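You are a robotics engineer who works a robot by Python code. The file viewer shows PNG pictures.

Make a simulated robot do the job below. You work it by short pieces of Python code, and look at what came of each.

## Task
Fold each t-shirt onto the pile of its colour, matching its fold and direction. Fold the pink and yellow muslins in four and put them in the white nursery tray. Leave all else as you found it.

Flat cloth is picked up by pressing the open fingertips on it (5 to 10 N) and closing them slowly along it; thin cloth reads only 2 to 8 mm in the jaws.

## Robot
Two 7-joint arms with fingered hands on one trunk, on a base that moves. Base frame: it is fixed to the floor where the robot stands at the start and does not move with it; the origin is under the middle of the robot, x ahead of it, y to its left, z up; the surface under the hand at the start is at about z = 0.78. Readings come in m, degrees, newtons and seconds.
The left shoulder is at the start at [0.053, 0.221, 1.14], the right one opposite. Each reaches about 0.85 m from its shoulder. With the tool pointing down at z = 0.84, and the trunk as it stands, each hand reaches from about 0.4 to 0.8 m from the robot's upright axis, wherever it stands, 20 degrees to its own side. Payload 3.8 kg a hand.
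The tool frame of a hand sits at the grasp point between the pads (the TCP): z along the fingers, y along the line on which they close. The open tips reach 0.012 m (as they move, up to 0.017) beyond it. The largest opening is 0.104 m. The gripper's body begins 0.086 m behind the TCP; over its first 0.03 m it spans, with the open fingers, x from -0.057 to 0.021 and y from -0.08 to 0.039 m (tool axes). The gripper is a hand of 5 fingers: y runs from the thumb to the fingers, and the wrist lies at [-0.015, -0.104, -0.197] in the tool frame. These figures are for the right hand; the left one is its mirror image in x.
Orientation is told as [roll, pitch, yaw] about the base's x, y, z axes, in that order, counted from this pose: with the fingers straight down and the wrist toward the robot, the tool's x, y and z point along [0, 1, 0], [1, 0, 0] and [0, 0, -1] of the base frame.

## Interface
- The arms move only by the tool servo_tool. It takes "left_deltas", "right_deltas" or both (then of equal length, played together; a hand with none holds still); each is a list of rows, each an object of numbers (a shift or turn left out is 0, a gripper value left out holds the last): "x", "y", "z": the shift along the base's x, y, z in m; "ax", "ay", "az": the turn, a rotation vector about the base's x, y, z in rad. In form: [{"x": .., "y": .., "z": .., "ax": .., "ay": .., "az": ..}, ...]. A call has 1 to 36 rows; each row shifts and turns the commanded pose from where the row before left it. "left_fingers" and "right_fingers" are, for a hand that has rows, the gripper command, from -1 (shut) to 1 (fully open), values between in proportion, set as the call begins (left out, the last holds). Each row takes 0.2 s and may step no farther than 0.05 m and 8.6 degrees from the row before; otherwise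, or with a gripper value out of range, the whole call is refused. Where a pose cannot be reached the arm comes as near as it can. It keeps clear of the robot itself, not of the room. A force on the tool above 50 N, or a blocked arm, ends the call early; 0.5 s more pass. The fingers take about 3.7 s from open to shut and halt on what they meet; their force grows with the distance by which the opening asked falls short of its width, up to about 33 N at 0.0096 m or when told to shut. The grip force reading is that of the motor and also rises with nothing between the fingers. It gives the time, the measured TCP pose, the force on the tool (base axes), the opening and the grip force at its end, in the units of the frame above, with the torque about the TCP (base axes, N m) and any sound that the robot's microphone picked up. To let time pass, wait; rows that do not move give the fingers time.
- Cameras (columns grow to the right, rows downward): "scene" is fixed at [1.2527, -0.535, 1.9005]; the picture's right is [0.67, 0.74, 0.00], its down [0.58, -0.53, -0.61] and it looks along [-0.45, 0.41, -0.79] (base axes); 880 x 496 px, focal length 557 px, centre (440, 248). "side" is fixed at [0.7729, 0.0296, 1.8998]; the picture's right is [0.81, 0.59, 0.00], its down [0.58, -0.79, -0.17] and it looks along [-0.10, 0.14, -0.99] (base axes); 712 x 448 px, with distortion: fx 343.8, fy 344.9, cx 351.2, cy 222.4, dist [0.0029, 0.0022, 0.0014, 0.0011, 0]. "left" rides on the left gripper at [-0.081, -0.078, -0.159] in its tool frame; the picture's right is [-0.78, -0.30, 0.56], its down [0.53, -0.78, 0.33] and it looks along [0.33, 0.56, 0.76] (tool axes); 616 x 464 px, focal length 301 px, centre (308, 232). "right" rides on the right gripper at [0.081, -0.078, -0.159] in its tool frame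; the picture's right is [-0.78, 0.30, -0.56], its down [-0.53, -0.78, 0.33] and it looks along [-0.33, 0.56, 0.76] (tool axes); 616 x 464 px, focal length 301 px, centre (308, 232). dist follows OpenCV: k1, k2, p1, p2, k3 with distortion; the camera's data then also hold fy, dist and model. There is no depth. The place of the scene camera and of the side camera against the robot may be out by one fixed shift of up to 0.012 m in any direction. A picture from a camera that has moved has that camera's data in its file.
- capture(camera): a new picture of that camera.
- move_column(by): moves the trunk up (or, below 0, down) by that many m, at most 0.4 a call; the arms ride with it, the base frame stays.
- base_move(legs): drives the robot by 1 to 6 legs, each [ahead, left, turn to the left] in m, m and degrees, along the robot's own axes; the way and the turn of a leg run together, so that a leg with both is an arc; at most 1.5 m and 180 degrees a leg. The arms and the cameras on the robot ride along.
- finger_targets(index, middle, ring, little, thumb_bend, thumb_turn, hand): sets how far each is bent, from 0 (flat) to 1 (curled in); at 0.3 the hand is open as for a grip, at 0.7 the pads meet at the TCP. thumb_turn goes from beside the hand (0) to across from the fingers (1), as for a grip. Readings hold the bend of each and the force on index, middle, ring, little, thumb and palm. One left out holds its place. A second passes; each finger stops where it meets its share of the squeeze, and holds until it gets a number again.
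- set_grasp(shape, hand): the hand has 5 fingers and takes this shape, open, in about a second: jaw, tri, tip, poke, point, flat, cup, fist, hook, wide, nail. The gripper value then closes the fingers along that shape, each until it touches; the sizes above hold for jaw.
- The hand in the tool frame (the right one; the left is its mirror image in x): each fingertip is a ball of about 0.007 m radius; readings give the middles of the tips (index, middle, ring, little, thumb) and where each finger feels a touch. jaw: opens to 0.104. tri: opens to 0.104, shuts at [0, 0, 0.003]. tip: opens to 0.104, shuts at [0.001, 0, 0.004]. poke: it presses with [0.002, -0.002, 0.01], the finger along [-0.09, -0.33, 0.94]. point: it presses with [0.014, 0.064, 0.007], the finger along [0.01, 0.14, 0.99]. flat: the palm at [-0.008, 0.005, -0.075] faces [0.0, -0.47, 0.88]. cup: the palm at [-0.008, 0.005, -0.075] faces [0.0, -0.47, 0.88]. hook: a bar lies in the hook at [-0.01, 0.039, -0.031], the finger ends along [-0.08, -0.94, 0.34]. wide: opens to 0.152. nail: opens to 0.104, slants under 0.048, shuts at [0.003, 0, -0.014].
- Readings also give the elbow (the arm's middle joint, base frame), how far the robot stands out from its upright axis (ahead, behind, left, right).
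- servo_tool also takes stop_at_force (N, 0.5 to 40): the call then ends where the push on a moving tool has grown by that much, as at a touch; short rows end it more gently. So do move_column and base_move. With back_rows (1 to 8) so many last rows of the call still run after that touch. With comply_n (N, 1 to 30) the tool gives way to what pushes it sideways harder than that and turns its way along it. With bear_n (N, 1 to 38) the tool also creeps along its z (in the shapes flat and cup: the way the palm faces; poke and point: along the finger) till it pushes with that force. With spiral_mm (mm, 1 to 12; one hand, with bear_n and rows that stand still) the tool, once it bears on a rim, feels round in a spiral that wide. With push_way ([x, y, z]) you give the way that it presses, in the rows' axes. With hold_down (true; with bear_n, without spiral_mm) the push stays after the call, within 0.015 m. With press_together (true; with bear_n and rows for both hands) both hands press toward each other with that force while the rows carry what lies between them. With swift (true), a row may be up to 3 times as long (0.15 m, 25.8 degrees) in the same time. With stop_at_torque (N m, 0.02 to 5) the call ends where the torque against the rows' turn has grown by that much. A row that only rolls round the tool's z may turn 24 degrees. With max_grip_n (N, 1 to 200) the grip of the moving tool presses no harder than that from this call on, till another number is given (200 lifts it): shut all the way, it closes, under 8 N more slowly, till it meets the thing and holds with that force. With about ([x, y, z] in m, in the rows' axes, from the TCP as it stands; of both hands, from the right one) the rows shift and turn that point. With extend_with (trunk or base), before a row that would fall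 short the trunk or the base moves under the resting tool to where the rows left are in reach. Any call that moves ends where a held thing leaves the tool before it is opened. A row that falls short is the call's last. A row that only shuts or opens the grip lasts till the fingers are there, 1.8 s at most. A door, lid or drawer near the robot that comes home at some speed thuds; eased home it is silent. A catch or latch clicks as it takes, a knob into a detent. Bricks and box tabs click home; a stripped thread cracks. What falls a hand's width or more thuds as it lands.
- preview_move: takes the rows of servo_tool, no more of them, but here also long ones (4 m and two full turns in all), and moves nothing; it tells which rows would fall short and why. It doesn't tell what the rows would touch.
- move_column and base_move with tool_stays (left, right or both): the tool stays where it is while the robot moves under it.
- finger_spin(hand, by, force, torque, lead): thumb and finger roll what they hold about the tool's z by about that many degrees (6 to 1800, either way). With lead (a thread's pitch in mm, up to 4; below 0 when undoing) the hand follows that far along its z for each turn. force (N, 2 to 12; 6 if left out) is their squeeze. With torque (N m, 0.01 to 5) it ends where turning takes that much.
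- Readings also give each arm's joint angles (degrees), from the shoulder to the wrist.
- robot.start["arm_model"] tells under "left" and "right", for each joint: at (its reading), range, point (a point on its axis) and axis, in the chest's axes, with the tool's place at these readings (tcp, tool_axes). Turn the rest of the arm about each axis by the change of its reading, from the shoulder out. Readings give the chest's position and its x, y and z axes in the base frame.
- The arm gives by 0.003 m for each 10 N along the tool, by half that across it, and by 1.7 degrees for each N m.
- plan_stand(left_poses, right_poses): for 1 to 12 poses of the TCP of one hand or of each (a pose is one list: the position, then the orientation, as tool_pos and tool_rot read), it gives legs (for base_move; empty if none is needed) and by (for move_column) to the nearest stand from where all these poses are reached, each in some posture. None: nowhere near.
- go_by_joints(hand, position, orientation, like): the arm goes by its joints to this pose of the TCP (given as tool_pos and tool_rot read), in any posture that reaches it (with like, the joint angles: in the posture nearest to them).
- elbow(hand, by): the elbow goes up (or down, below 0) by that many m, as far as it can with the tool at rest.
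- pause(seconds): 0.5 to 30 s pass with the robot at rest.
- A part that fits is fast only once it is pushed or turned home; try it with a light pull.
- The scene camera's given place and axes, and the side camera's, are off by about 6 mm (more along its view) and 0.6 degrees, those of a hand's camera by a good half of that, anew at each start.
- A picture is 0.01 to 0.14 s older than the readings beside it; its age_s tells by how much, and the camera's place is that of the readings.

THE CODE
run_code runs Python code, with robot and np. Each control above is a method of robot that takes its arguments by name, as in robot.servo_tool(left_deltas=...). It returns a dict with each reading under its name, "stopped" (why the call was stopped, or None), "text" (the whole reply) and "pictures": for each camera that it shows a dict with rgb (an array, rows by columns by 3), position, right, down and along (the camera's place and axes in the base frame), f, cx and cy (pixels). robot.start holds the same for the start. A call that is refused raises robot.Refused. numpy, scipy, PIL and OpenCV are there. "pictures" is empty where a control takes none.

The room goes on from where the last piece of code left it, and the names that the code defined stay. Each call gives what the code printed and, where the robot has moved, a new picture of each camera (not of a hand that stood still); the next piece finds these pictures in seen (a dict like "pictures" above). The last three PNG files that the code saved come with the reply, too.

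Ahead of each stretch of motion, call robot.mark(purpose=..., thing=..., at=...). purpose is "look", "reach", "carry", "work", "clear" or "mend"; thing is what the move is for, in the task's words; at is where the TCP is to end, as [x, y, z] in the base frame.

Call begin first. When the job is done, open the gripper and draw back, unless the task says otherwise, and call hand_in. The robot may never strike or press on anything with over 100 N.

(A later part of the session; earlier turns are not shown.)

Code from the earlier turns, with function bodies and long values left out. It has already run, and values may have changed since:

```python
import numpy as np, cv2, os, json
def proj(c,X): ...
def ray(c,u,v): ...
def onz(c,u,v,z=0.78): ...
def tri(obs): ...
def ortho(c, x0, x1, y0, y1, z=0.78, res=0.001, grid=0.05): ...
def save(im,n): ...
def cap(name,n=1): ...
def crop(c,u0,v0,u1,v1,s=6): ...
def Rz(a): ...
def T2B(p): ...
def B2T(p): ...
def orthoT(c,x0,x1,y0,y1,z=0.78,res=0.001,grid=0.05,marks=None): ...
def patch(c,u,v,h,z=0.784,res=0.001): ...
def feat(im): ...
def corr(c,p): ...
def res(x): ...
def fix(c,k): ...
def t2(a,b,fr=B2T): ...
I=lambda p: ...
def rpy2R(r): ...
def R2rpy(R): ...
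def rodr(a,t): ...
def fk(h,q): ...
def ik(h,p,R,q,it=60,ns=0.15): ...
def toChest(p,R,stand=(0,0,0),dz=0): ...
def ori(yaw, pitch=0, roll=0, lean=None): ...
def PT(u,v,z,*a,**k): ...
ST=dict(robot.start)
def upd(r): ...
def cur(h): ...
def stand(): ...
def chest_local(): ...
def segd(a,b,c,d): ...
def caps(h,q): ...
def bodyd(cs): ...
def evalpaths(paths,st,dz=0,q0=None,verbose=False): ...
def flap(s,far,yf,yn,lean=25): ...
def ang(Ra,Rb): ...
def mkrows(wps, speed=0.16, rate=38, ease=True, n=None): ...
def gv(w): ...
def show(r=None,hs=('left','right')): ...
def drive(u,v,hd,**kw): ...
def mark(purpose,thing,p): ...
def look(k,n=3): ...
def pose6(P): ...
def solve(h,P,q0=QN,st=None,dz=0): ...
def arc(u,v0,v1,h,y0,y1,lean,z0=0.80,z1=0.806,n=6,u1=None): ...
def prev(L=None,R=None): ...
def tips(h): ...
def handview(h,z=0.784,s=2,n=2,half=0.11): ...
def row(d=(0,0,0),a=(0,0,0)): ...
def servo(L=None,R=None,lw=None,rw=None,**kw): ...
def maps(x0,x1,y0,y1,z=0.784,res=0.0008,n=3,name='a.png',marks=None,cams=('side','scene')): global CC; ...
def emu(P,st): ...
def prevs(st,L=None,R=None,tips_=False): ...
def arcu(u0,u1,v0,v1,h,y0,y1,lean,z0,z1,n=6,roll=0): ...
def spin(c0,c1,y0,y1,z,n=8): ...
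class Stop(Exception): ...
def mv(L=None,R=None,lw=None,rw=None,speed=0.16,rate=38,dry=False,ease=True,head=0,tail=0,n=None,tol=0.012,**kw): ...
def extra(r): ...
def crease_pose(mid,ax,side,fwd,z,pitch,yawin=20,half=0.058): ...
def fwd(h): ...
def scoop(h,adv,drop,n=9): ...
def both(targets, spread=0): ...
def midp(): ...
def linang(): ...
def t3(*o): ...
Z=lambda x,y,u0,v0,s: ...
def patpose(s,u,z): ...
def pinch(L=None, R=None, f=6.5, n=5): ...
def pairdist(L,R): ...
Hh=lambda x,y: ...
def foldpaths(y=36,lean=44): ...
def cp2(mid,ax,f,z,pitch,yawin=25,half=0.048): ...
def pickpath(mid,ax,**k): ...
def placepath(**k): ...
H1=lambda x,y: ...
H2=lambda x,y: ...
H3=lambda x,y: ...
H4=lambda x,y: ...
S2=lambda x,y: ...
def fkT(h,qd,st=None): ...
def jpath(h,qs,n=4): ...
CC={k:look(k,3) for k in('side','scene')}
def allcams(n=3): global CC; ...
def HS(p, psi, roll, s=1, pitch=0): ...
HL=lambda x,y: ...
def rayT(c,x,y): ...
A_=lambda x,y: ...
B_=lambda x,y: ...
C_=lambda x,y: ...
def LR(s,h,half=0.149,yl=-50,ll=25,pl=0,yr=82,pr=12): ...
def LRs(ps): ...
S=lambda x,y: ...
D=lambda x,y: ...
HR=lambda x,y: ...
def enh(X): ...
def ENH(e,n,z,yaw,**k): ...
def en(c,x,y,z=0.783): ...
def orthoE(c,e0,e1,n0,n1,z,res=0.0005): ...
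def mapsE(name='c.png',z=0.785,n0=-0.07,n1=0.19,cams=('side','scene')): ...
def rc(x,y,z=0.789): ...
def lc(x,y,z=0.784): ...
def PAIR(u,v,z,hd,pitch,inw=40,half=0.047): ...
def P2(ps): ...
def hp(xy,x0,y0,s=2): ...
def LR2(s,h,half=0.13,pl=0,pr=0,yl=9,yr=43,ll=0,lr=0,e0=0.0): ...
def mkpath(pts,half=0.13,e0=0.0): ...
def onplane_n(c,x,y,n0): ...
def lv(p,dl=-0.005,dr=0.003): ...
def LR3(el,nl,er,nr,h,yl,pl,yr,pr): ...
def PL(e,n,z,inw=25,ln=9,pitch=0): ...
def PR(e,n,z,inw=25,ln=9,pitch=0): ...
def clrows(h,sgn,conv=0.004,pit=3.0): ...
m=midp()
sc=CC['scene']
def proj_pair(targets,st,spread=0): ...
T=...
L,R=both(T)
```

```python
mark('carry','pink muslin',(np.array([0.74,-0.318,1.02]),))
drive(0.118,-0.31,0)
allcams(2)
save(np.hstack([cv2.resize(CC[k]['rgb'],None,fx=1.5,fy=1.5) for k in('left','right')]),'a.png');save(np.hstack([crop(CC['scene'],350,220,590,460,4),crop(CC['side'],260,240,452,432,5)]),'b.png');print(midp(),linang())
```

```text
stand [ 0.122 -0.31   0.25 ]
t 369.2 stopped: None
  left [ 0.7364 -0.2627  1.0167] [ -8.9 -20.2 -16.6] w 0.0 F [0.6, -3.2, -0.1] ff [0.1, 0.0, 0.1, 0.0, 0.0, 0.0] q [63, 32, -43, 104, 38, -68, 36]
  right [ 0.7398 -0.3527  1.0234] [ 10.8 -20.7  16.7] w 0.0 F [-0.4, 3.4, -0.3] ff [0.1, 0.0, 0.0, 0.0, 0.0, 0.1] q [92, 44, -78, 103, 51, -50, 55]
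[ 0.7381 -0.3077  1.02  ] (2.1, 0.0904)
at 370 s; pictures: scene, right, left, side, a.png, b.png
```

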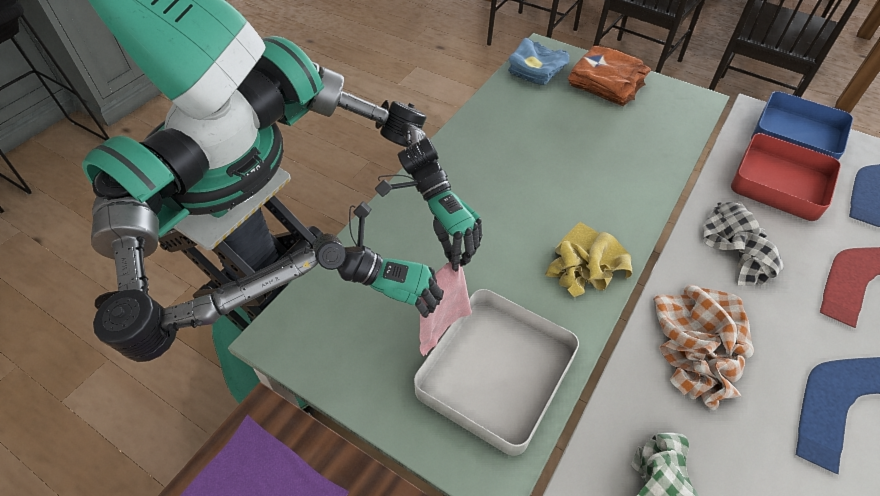

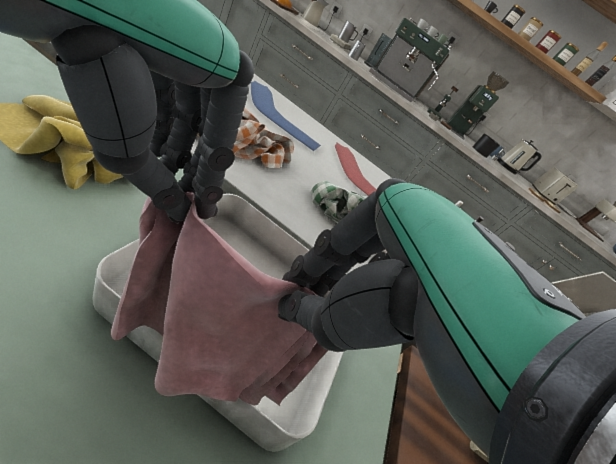

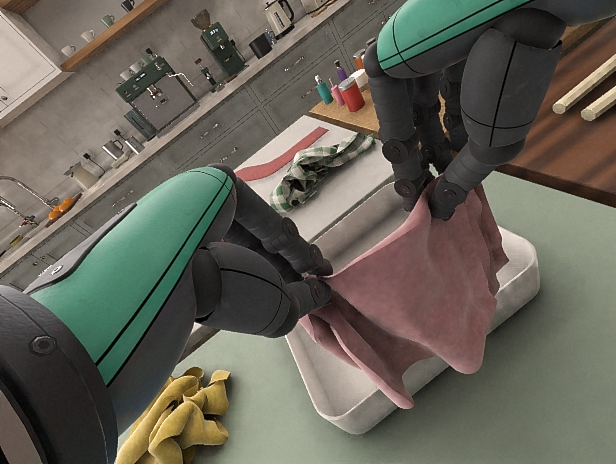

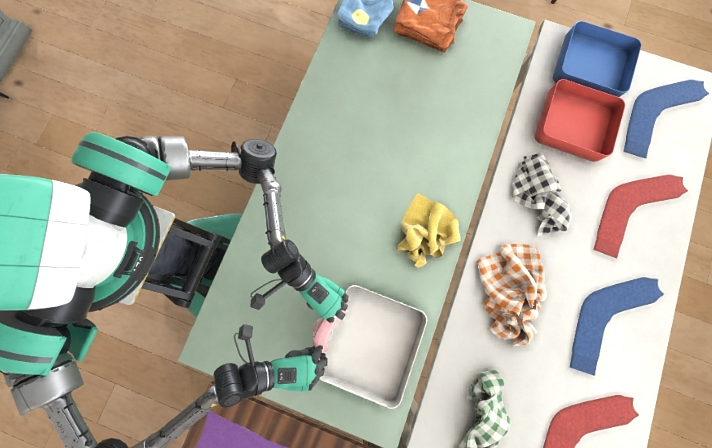

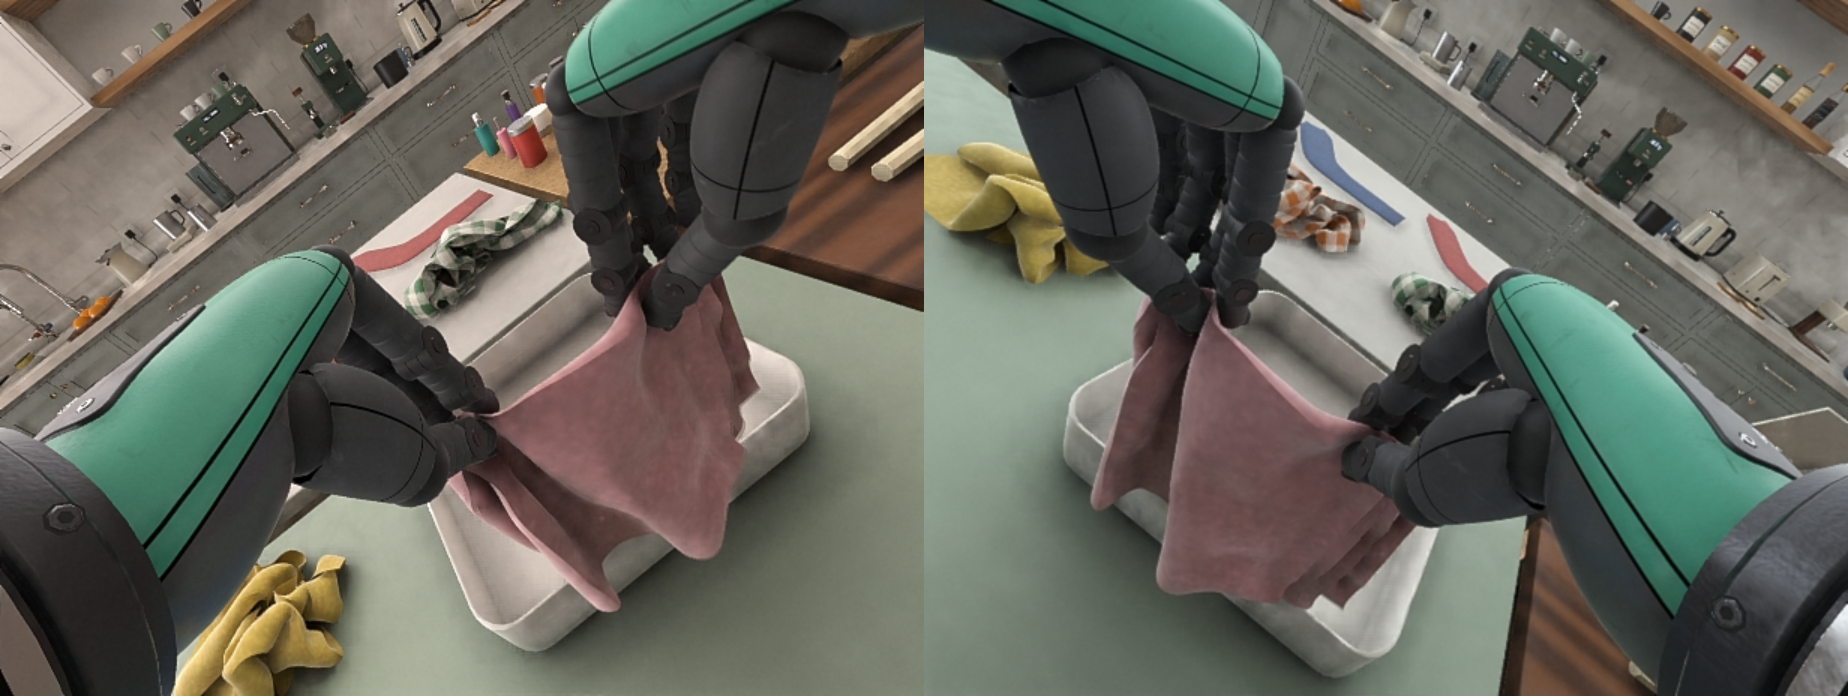

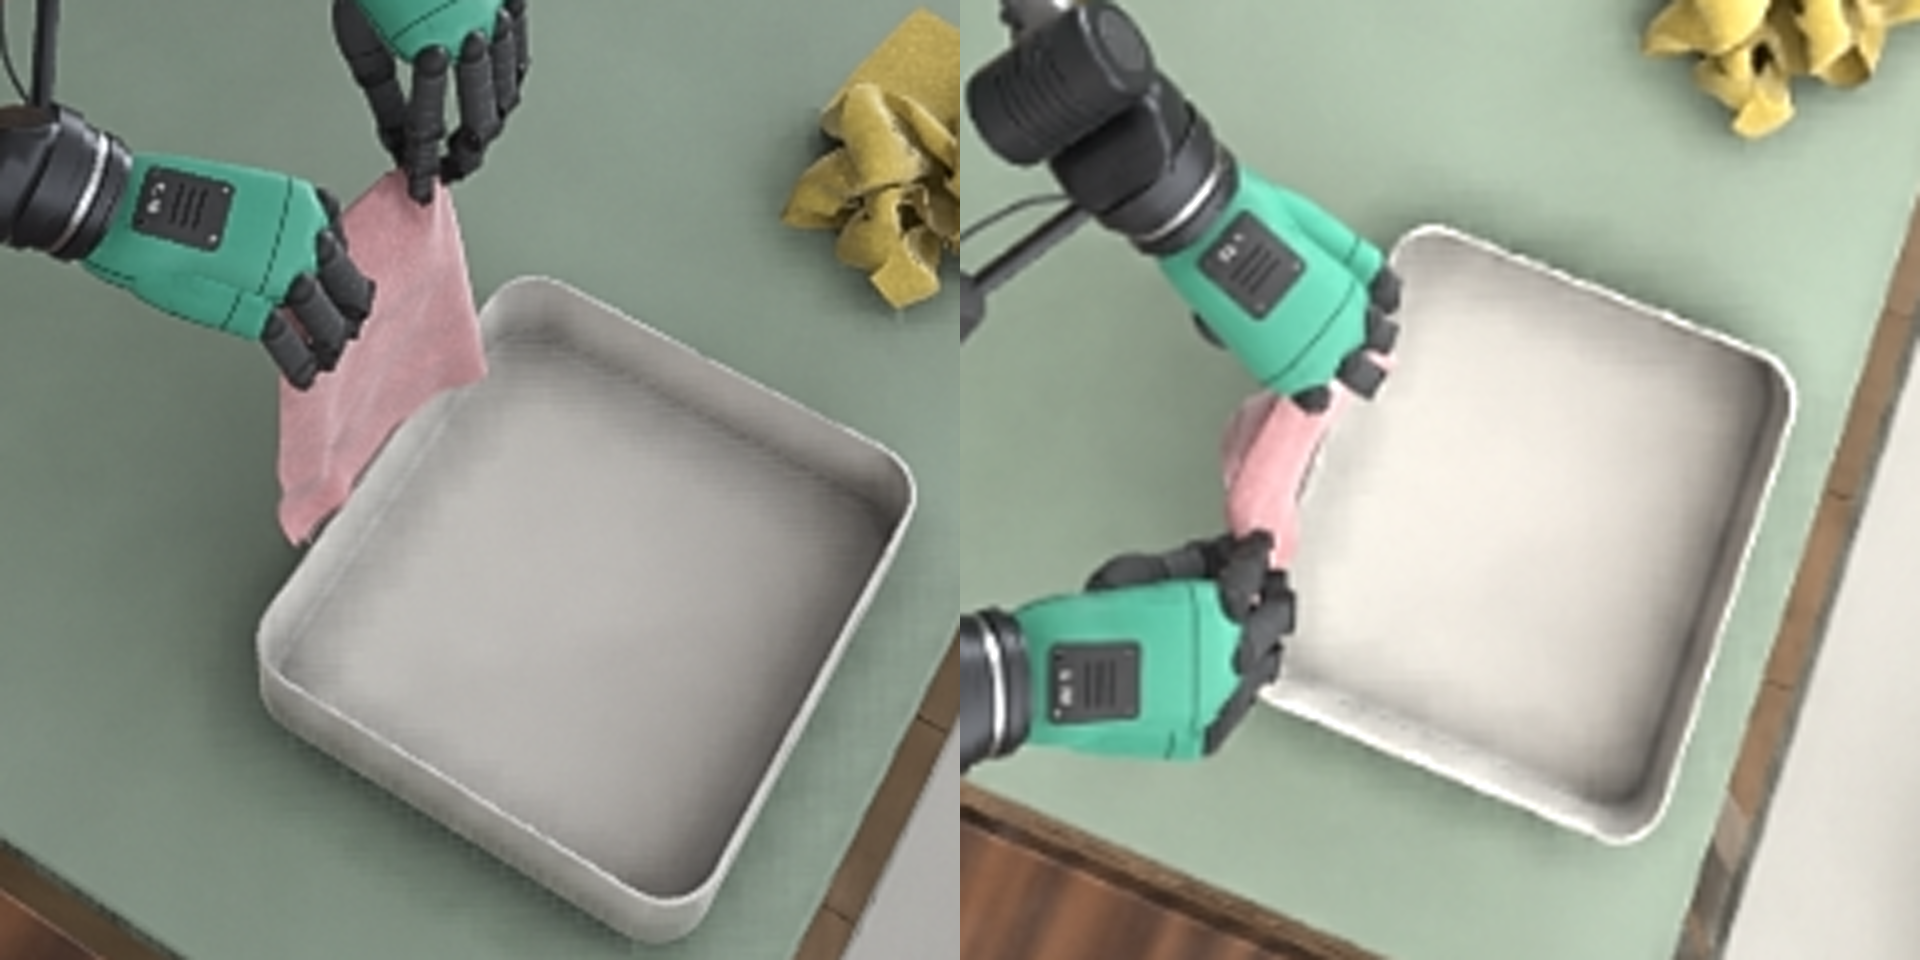

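```python
def onplane_u(c,x,y,u0):
    p,d=ray(c,x,y);p=B2T(p);d=B2T(d);return (p+d*(u0-p[0])/d[0]).round(3)
for xy in[(471.5,312.7),(424.2,356)]: print([onplane_u(CC['scene'],*xy,u).tolist() for u in(0.735,0.745)])
t3((CC['scene'],424.2,356),(CC['right'],281,405));t3((CC['scene'],424.2,356),(CC['left'],506,263))
for dp in(20,24,28):
    T=[(0.85,-0.314,1.015,-1,dp*0.6),(0.945,-0.316,0.985,-2,dp-2),(0.962,-0.316,0.952,-2,dp),(0.945,-0.316,0.927,-2,dp-3),(0.892,-0.316,0.885,-2,10),(0.851,-0.316,0.846,-2,-2),(0.817,-0.316,0.809,-2,-10)]
    L,R=both(T,spread=-0.004)
    print(dp,evalpaths({'left':L,'right':R},stand(),verbose=True));mv(L=L,R=R,speed=0.11,dry=True)
```

```text
[[0.735, -0.17, 0.701], [0.745, -0.191, 0.737]]
[[0.735, -0.384, 0.816], [0.745, -0.397, 0.849]]
[ 0.754 -0.408  0.876] [[0.3, -0.1], [0.2, 0.8]]
[ 0.751 -0.409  0.873] [[-0.7, 0.2], [-1.9, -0.0]]
left [ 0.85  -0.269  1.012] [ 69.  23. -47.  80.  34. -46.  26.] 0.0
left [ 0.946 -0.272  0.982] [ 80.   9. -53.  40.  54. -21.  -0.] 0.0
left [ 0.963 -0.272  0.949] [ 83.  -2. -45.  15.  89. -14. -47.] 0.0
left [ 0.946 -0.272  0.924] [ 79.   6. -59.  31.  68. -14. -11.] 0.0
left [ 0.892 -0.272  0.882] [ 70.  16. -60.  54.  43. -24.  20.] 0.0
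left [ 0.851 -0.273  0.843] [ 68.  19. -61.  59.  49. -34.  21.] 0.0
left [ 0.816 -0.273  0.806] [ 66.  20. -61.  62.  51. -40.  22.] 0.0
right [ 0.85  -0.359  1.018] [ 86.  33. -74.  80.  40. -35.  47.] 0.0
right [ 0.944 -0.36   0.988] [ 88.  16. -79.  45.  51. -15.  31.] 0.0
right [ 0.961 -0.36   0.955] [ 91.   8. -97.  30.  85.  -2.  12.] 0.001
right [ 0.944 -0.36   0.93 ] [ 85.  12. -83.  38.  54.  -9.  30.] 0.0
right [ 0.892 -0.36   0.888] [ 75.  21. -72.  58.  37. -21.  40.] 0.0
right [ 0.851 -0.359  0.849] [ 75.  24. -75.  62.  49. -30.  36.] 0.0
right [ 0.818 -0.359  0.812] [ 73.  25. -75.  65.  54. -35.  35.] 0.0
20 {'mg': 13, 'er': np.float64(0.001), 'body': np.float64(0.192), 'arms': np.float64(0.012), 'elb': np.float64(1.0)}
rows 22 every row is in reach
left [ 0.85  -0.269  1.012] [ 68.  23. -47.  81.  31. -43.  26.] 0.0
left [ 0.946 -0.272  0.982] [ 79.  11. -56.  43.  49. -17.   6.] 0.0
left [ 0.963 -0.272  0.949] [ 81.   2. -56.  23.  98.  -8. -47.] 0.0
left [ 0.946 -0.272  0.924] [ 80.   9. -70.  34.  64.  -7.   2.] 0.0
left [ 0.892 -0.272  0.882] [ 70.  16. -59.  54.  43. -24.  18.] 0.0
left [ 0.851 -0.273  0.843] [ 68.  19. -59.  59.  48. -35.  20.] 0.0
left [ 0.816 -0.273  0.806] [ 65.  20. -60.  62.  51. -40.  21.] 0.0
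right [ 0.85  -0.359  1.018] [ 85.  33. -74.  82.  35. -34.  50.] 0.0
right [ 0.944 -0.36   0.988] [ 86.  17. -77.  47.  35. -12.  43.] 0.0
right [ 0.961 -0.36   0.955] [ 85.   9. -80.  32.  36.  -2.  43.] 0.0
right [ 0.944 -0.36   0.93 ] [ 80.  13. -74.  40.  32.  -7.  41.] 0.0
right [ 0.892 -0.36   0.888] [ 76.  21. -73.  58.  37. -21.  41.] 0.0
right [ 0.851 -0.359  0.849] [ 76.  24. -77.  62.  50. -29.  37.] 0.0
right [ 0.818 -0.359  0.812] [ 74.  25. -76.  65.  54. -34.  36.] 0.0
24 {'mg': 21, 'er': np.float64(0.0), 'body': np.float64(0.201), 'arms': np.float64(0.012), 'elb': np.float64(1.0)}
rows 23 every row is in reach
left [ 0.85  -0.269  1.012] [ 66.  24. -47.  82.  29. -41.  28.] 0.0
left [ 0.946 -0.272  0.982] [ 77.  12. -58.  45.  41. -12.  13.] 0.0
left [ 0.963 -0.272  0.949] [ 86.   5. -89.  26.  59.   5.  23.] 0.0
left [ 0.946 -0.272  0.924] [ 76.   9. -64.  36.  51.  -4.   7.] 0.0
left [ 0.892 -0.272  0.882] [ 65.  13. -48.  54.  40. -27.  10.] 0.0
left [ 0.851 -0.273  0.843] [ 63.  15. -48.  59.  43. -38.  14.] 0.0
left [ 0.816 -0.273  0.806] [ 60.  17. -49.  62.  45. -44.  16.] 0.0
right [ 0.85  -0.359  1.018] [ 84.  34. -73.  83.  30. -33.  53.] 0.0
right [ 0.944 -0.36   0.988] [ 81.  17. -71.  49.  18. -11.  52.] 0.0
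right [ 0.961 -0.36   0.955] [ 79.   9. -65.  34.  11.  -1.  51.] 0.0
right [ 0.944 -0.36   0.93 ] [ 76.  12. -65.  42.  12.  -6.  51.] 0.0
right [ 0.892 -0.36   0.888] [ 82.  22. -84.  58.  35. -18.  52.] 0.0
right [ 0.851 -0.359  0.849] [ 83.  25. -89.  62.  53. -25.  45.] 0.0
right [ 0.818 -0.359  0.812] [ 80.  26. -88.  65.  59. -30.  41.] 0.0
28 {'mg': 24, 'er': np.float64(0.0), 'body': np.float64(0.209), 'arms': np.float64(0.012), 'elb': np.float64(0.98)}
rows 23 every row is in reach
at 370 s; pictures: scene, side
```

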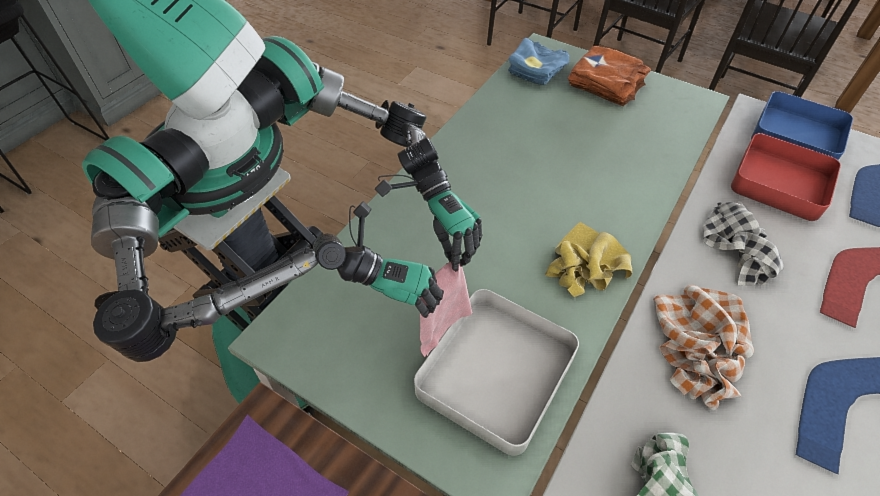

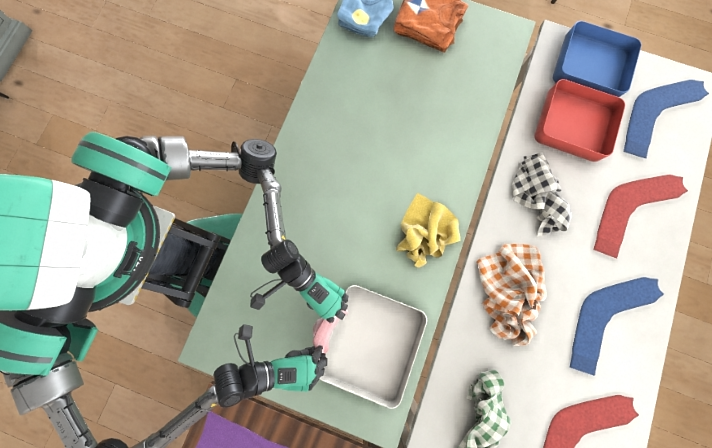

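```python
T=[(0.85,-0.305,1.018,-1,14),(0.94,-0.304,0.987,-2,22),(0.956,-0.304,0.954,-2,24),(0.94,-0.304,0.927,-2,21),(0.888,-0.304,0.885,-2,10),(0.849,-0.304,0.847,-2,-2),(0.828,-0.304,0.822,-2,-8)]
L,R=both(T)
b=np.array([0,1.,0])
L=[(p-b*0.0015,r) for p,r in L];R=[(p+b*0.0015,r) for p,r in R]
mark('carry','pink muslin',(np.array([0.817,-0.304,0.809]),))
mv(L=L,R=R,speed=0.10)
allcams(2)
save(np.hstack([cv2.resize(CC[k]['rgb'],None,fx=1.5,fy=1.5) for k in('left','right')]),'a.png');save(np.hstack([crop(CC['scene'],350,220,590,460,4),crop(CC['side'],260,240,452,432,5)]),'b.png');print(midp(),linang())
```

```text
t 375.3 stopped: None
  left [ 0.8278 -0.2599  0.8185] [-11.5 -12.9 -17.6] w 0.0 F [0.1, 0.3, 0.0] ff [0.1, 0.0, 0.0, 0.1, 0.0, 0.0] q [62, 19, -52, 62, 48, -41, 16]
  right [ 0.8283 -0.3468  0.8251] [ 12.6 -12.9  14.1] w 0.0 F [0.2, 0.1, 0.0] ff [0.1, 0.0, 0.0, 0.0, 0.0, 0.1] q [81, 24, -87, 63, 56, -30, 42]
[ 0.828  -0.3033  0.8218] (0.3, 0.0871)
at 376 s; pictures: scene, right, left, side, a.png, b.png
```

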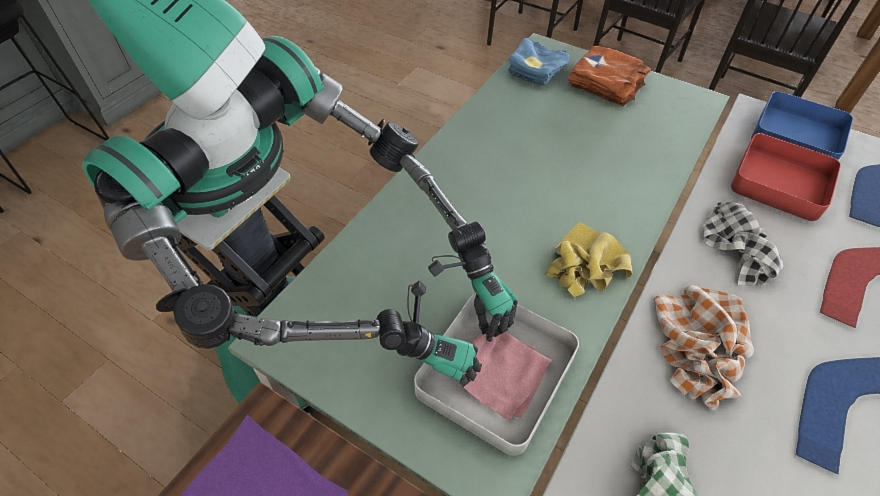

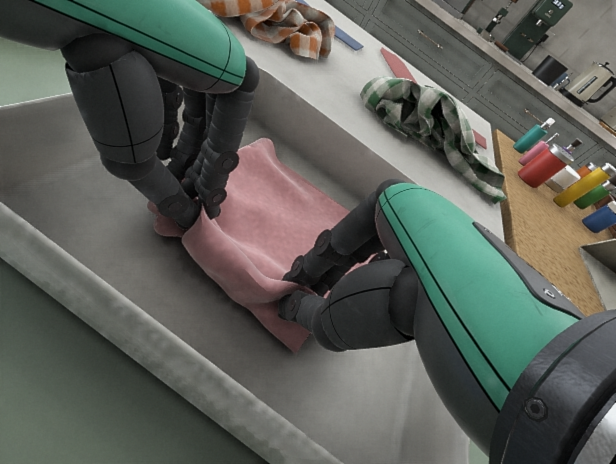

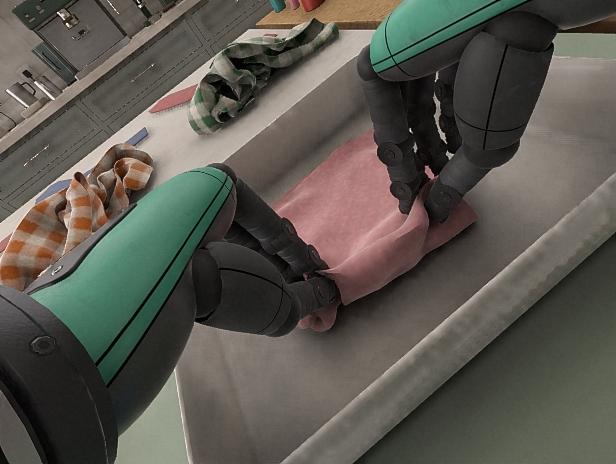

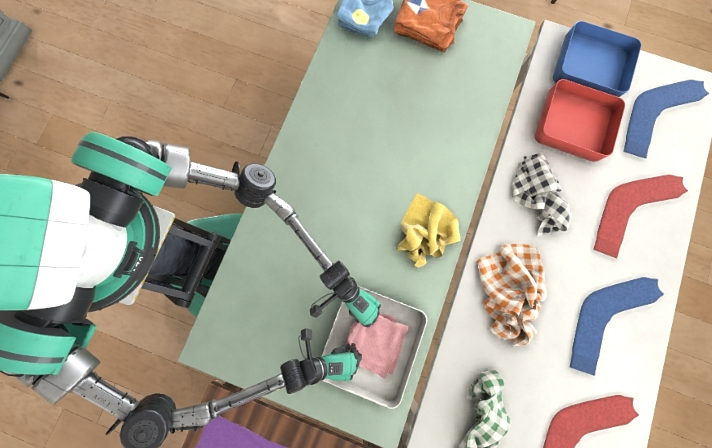

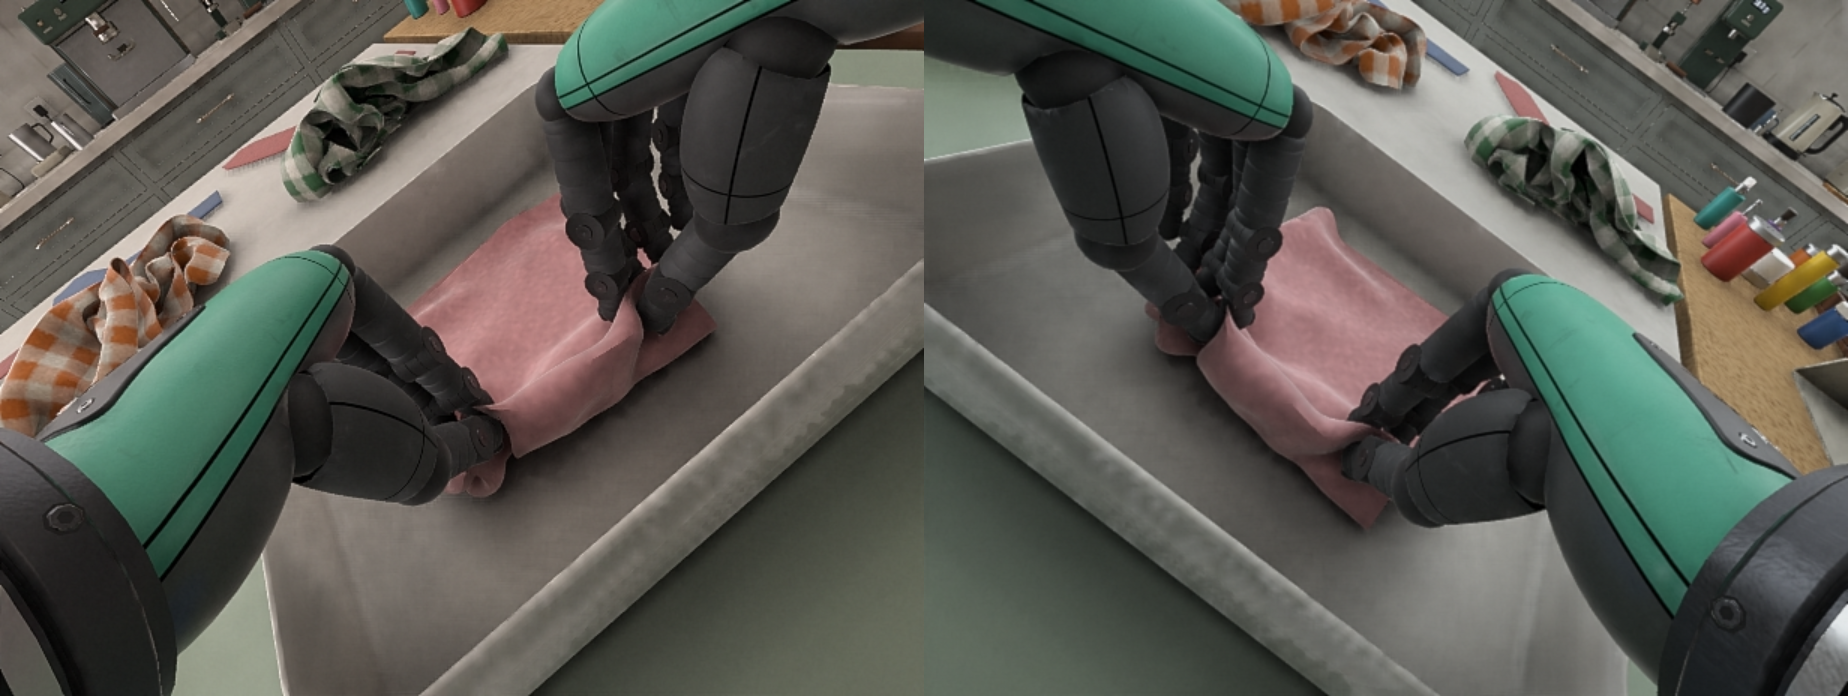

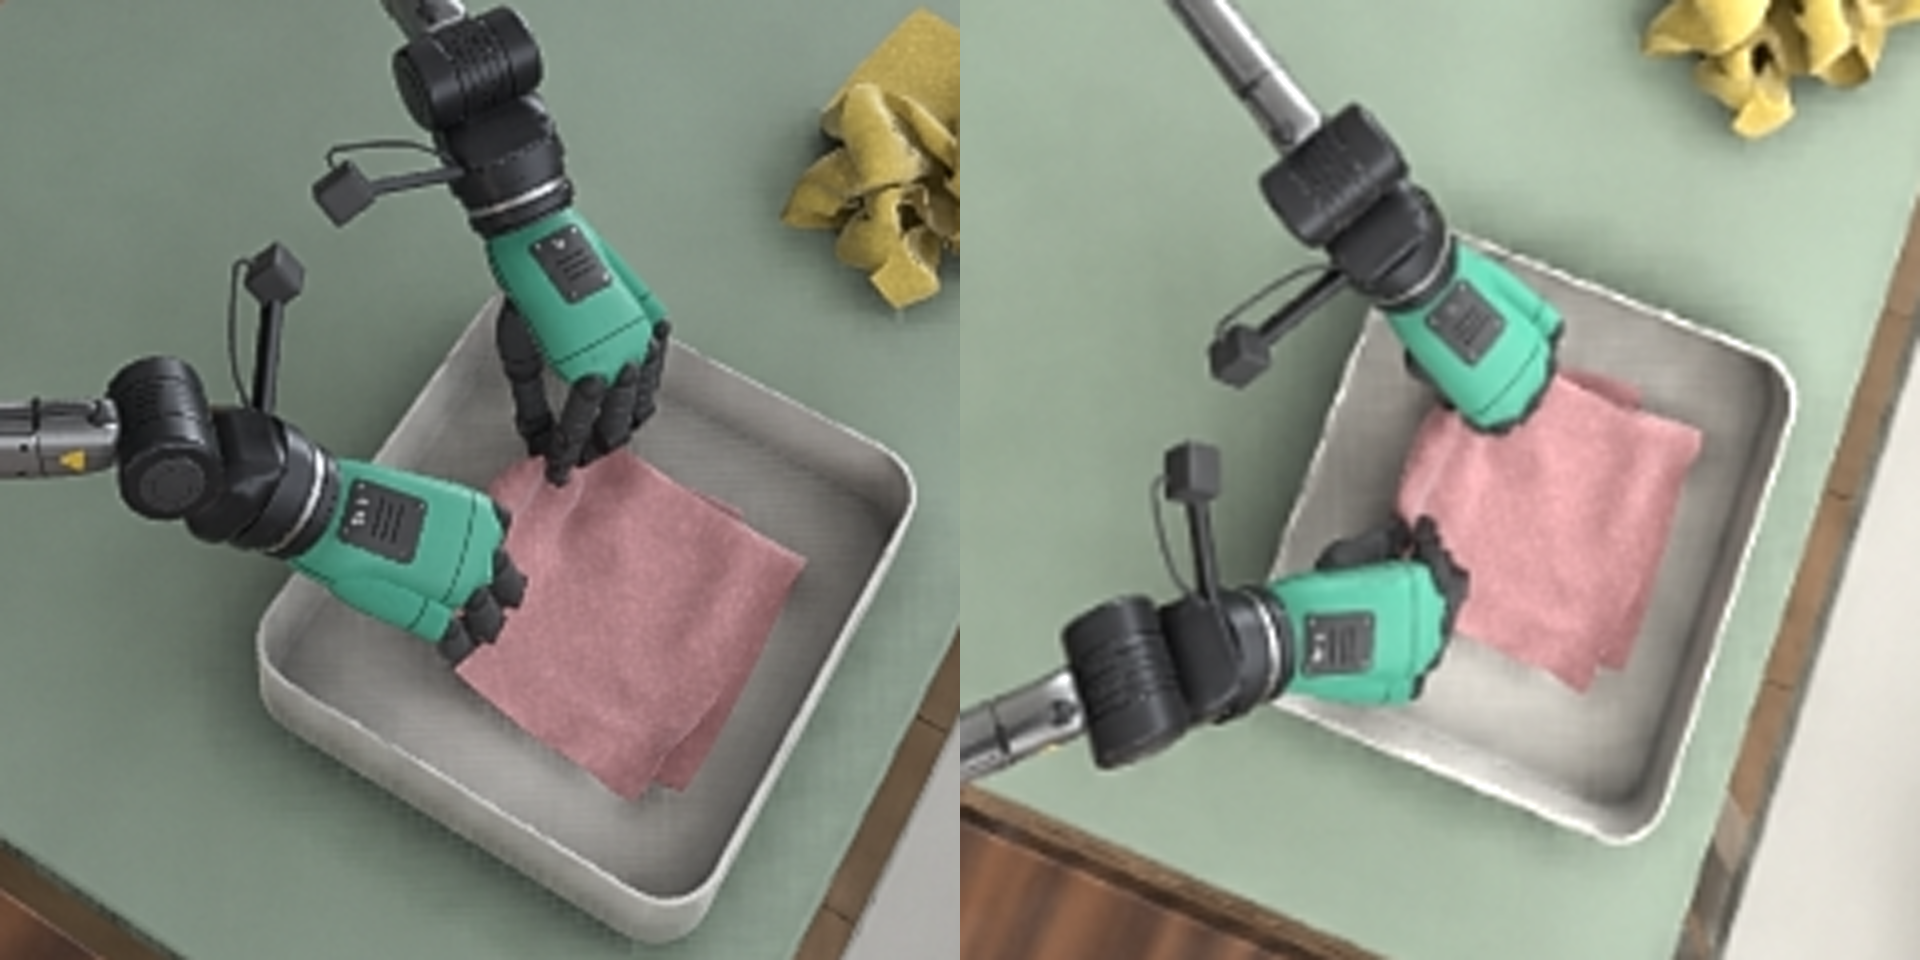

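```python
L,R=both([(0.816,-0.3033,0.811,0,-1)])
mv(L=L,R=R,speed=0.05)
mark('clear','pink muslin',(np.array([0.816,-0.3033,0.811]),))
servo([row((-0.0008,0,0))]*5,[row((-0.0008,0,0))]*5,lw=0.028,rw=0.028)
allcams(2)
save(np.hstack([cv2.resize(CC[k]['rgb'],None,fx=1.5,fy=1.5) for k in('left','right')]),'a.png');save(np.hstack([crop(CC['scene'],350,220,590,460,4),crop(CC['side'],260,240,452,432,5)]),'b.png')
```

```text
t 377.6 stopped: None
  left [ 0.8154 -0.2597  0.8085] [-11.9 -12.  -17.6] w 0.0 F [0.3, -0.4, 0.8] ff [0.0, 0.0, 0.0, 0.0, 0.0, 0.0] q [60, 20, -52, 65, 47, -42, 18]
  right [ 0.8163 -0.3468  0.8149] [ 12.8 -12.   14. ] w 0.0 F [0.1, 0.9, 0.8] ff [0.1, 0.1, 0.0, 0.1, 0.0, 0.0] q [79, 25, -87, 66, 54, -31, 45]
t 379.9 stopped: None
  left [ 0.8117 -0.2592  0.8077] [-11.9 -12.  -17.6] w 0.0269 F [0.2, 0.6, 0.2] ff [0.0, 0.0, 0.0, 0.0, 0.0, 0.1] q [60, 21, -52, 66, 46, -42, 18]
  right [ 0.8124 -0.3465  0.8144] [ 12.8 -11.9  14.1] w 0.0286 F [0.1, -0.1, -0.1] ff [0.0, 0.0, 0.0, 0.0, 0.1, 0.1] q [79, 26, -86, 67, 53, -31, 46]
at 380 s; pictures: scene, right, left, side, a.png, b.png
```

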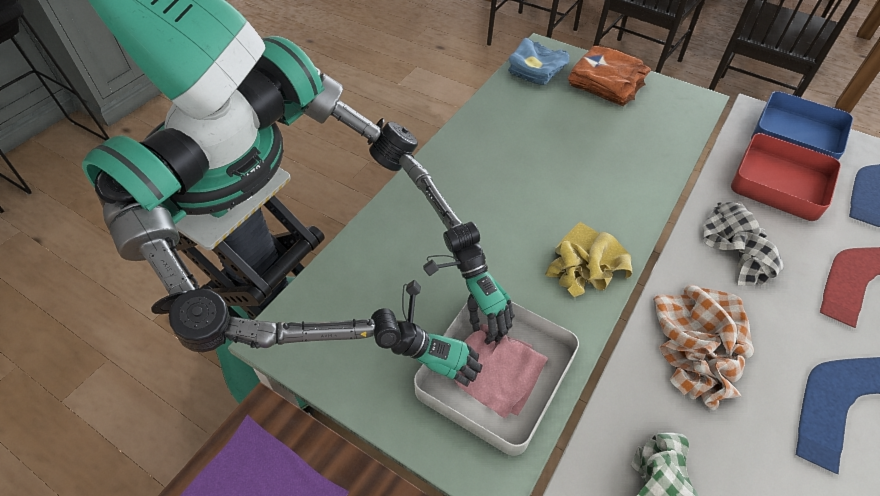

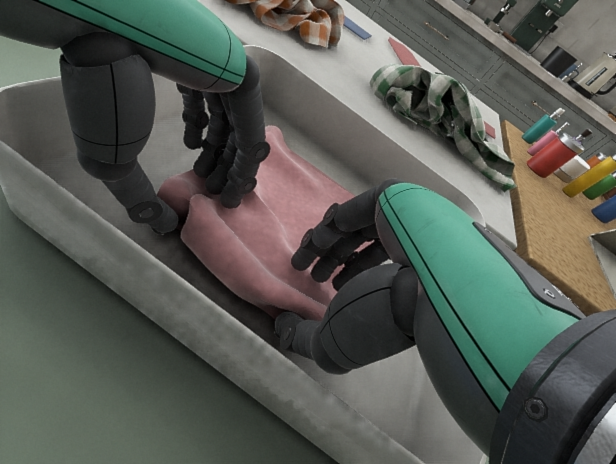

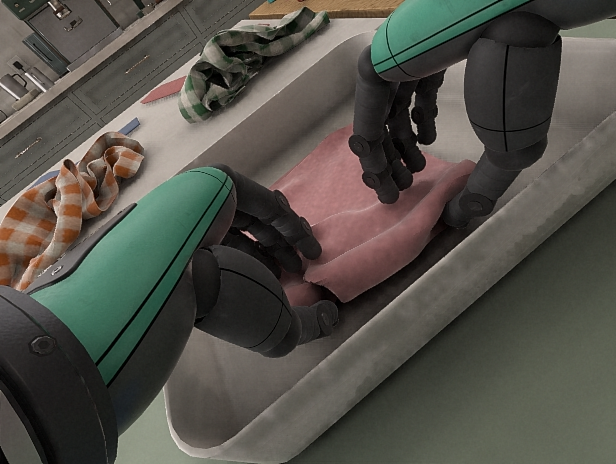

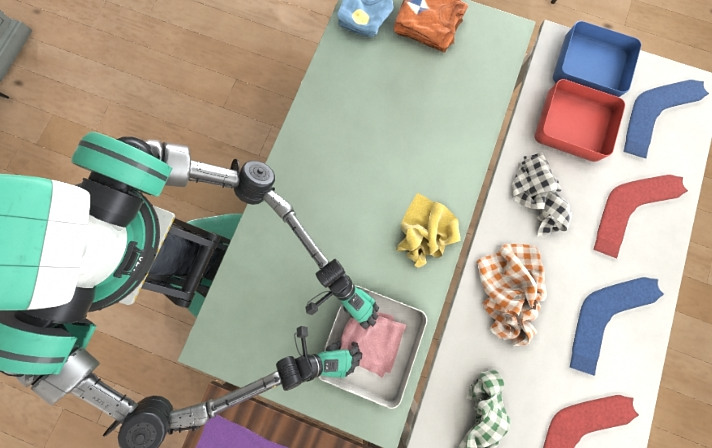

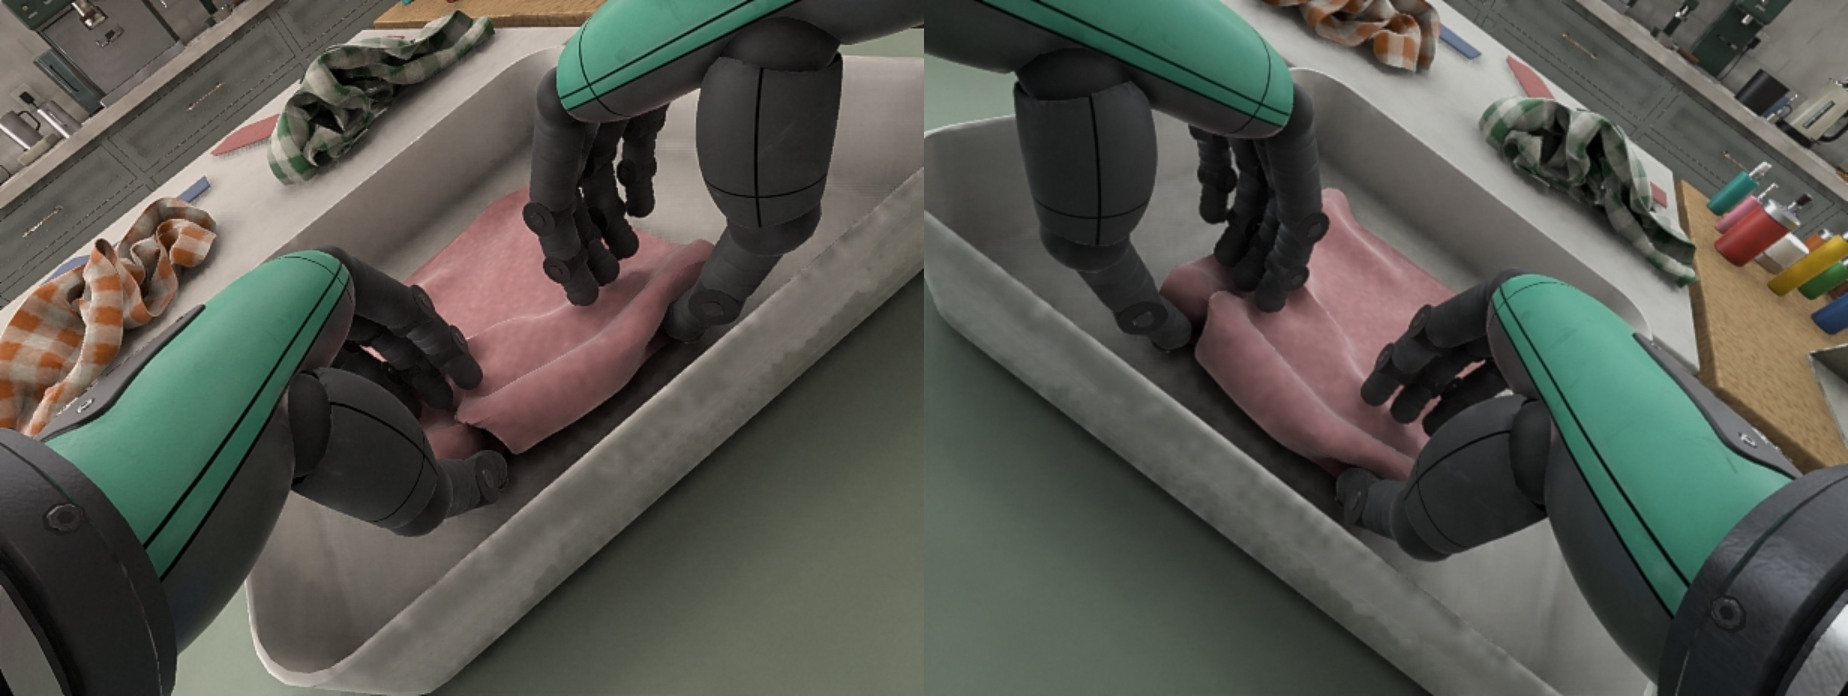

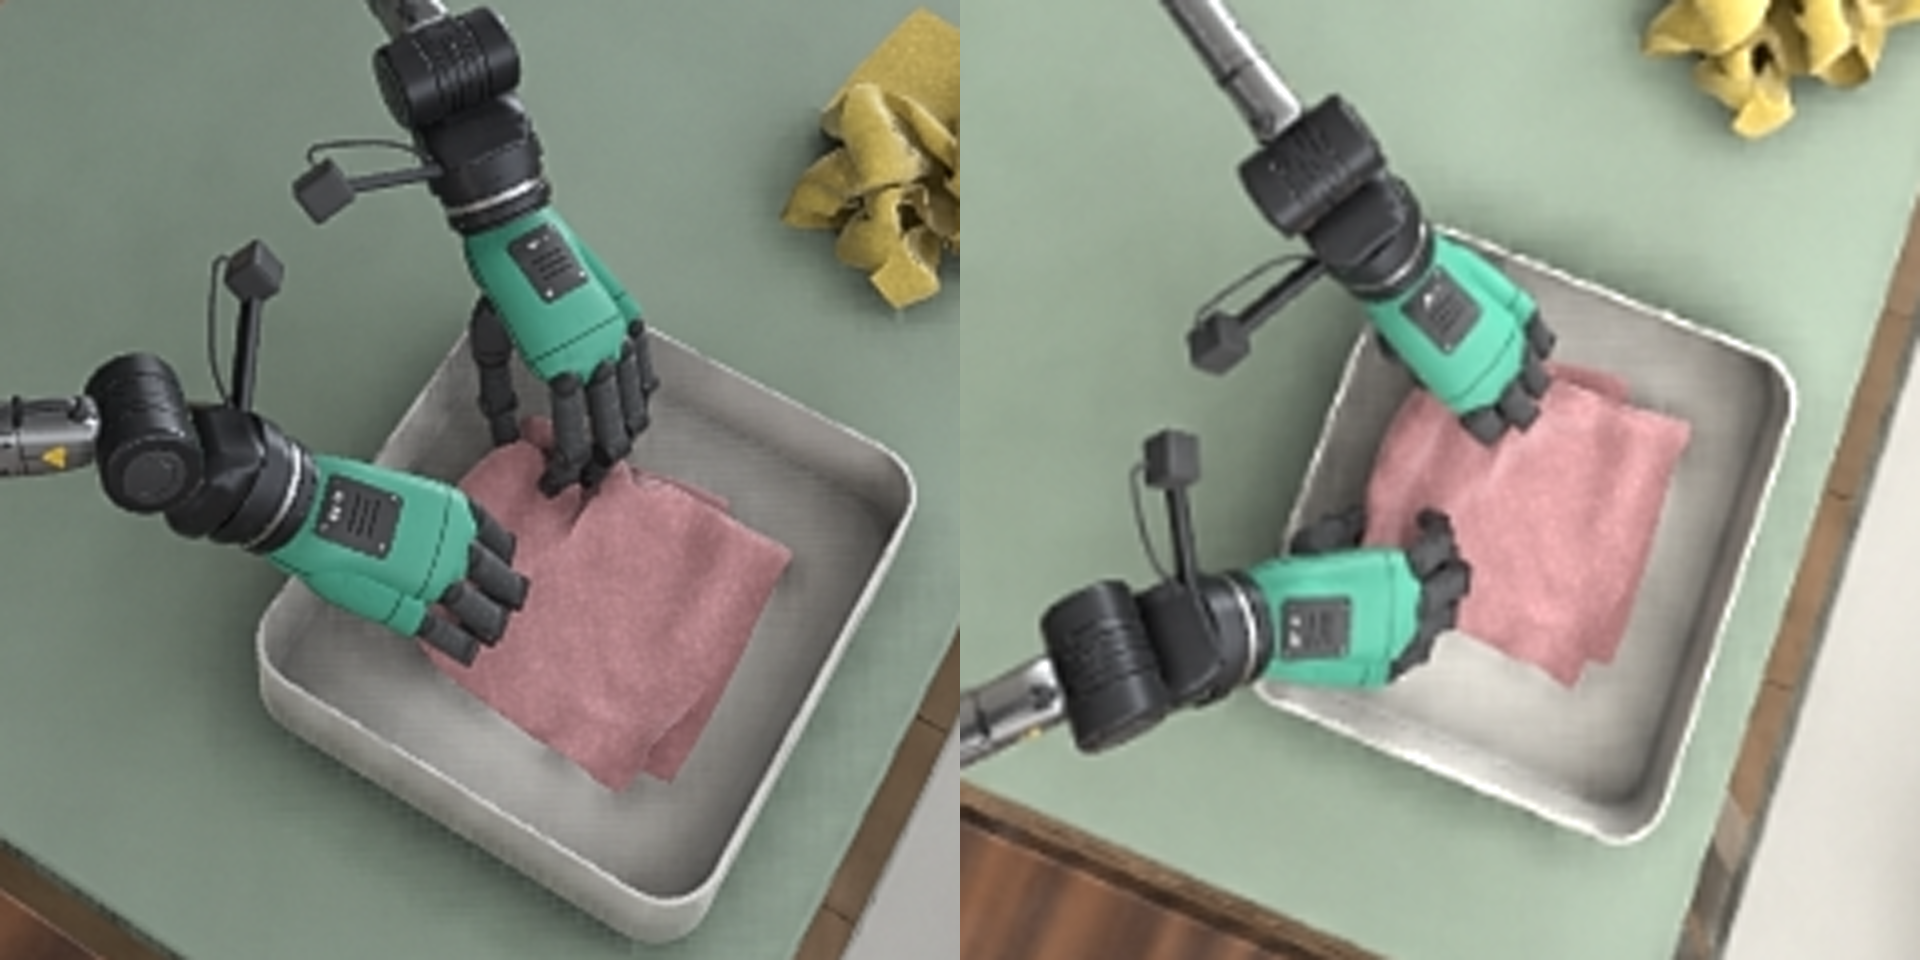

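```python
(pl_,Rl_),(pr_,Rr_)=cur('left'),cur('right')
L=[(pl_+[-0.003,0.002,0.03],Rl_),(pl_+[-0.01,0.025,0.085],Rl_),PT(0.775,-0.10,0.925,-12,pitch=18)]
R=[(pr_+[-0.003,-0.002,0.03],Rr_),(pr_+[-0.02,-0.01,0.085],Rr_),PT(0.70,-0.37,0.935,20,pitch=14)]
print(evalpaths({'left':L,'right':R},stand(),verbose=True))
mark('clear','pink muslin',L[-1])
mv(L=L,R=R,speed=0.12)
allcams(4)
save(np.hstack([orthoT(CC[k],0.73,1.03,-0.48,-0.16,z=0.79,res=0.0004) for k in('side','scene')]),'b.png')
save(cv2.resize(CC['left']['rgb'],None,fx=2.2,fy=2.2,interpolation=cv2.INTER_CUBIC),'a.png')
save(np.hstack([crop(CC['scene'],535,215,640,305,9),crop(CC['side'],385,187,475,277,9)]),'c.png')
```

```text
left [ 0.809 -0.257  0.838] [ 62.  23. -52.  70.  47. -46.  21.] 0.0
left [ 0.802 -0.234  0.893] [ 64.  28. -50.  78.  50. -52.  21.] 0.0
left [ 0.775 -0.1    0.925] [ 58.  48. -46.  97.  41. -53.  30.] 0.0
right [ 0.809 -0.348  0.844] [ 77.  27. -78.  71.  52. -38.  42.] 0.0
right [ 0.792 -0.356  0.899] [ 79.  33. -75.  81.  53. -45.  44.] 0.0
right [ 0.7   -0.37   0.935] [ 81.  44. -76. 110.  40. -60.  53.] 0.0
{'mg': 34, 'er': np.float64(0.0), 'body': np.float64(0.239), 'arms': np.float64(0.016), 'elb': np.float64(0.99)}
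t 382.5 stopped: None
  left [ 0.7748 -0.0995  0.9252] [ -0.1 -17.8 -12. ] w 0.0269 F [-0.3, 0.5, -0.3] ff [0.0, 0.0, 0.0, 0.1, 0.0, 0.0] q [57, 48, -44, 98, 41, -54, 28]
  right [ 0.7002 -0.3703  0.9352] [  0.5 -14.2  19.9] w 0.0286 F [0.2, -0.3, -0.2] ff [0.0, 0.1, 0.0, 0.0, 0.0, 0.1] q [90, 46, -86, 110, 42, -56, 58]
at 382 s; pictures: scene, right, left, side, b.png, a.png, c.png
```

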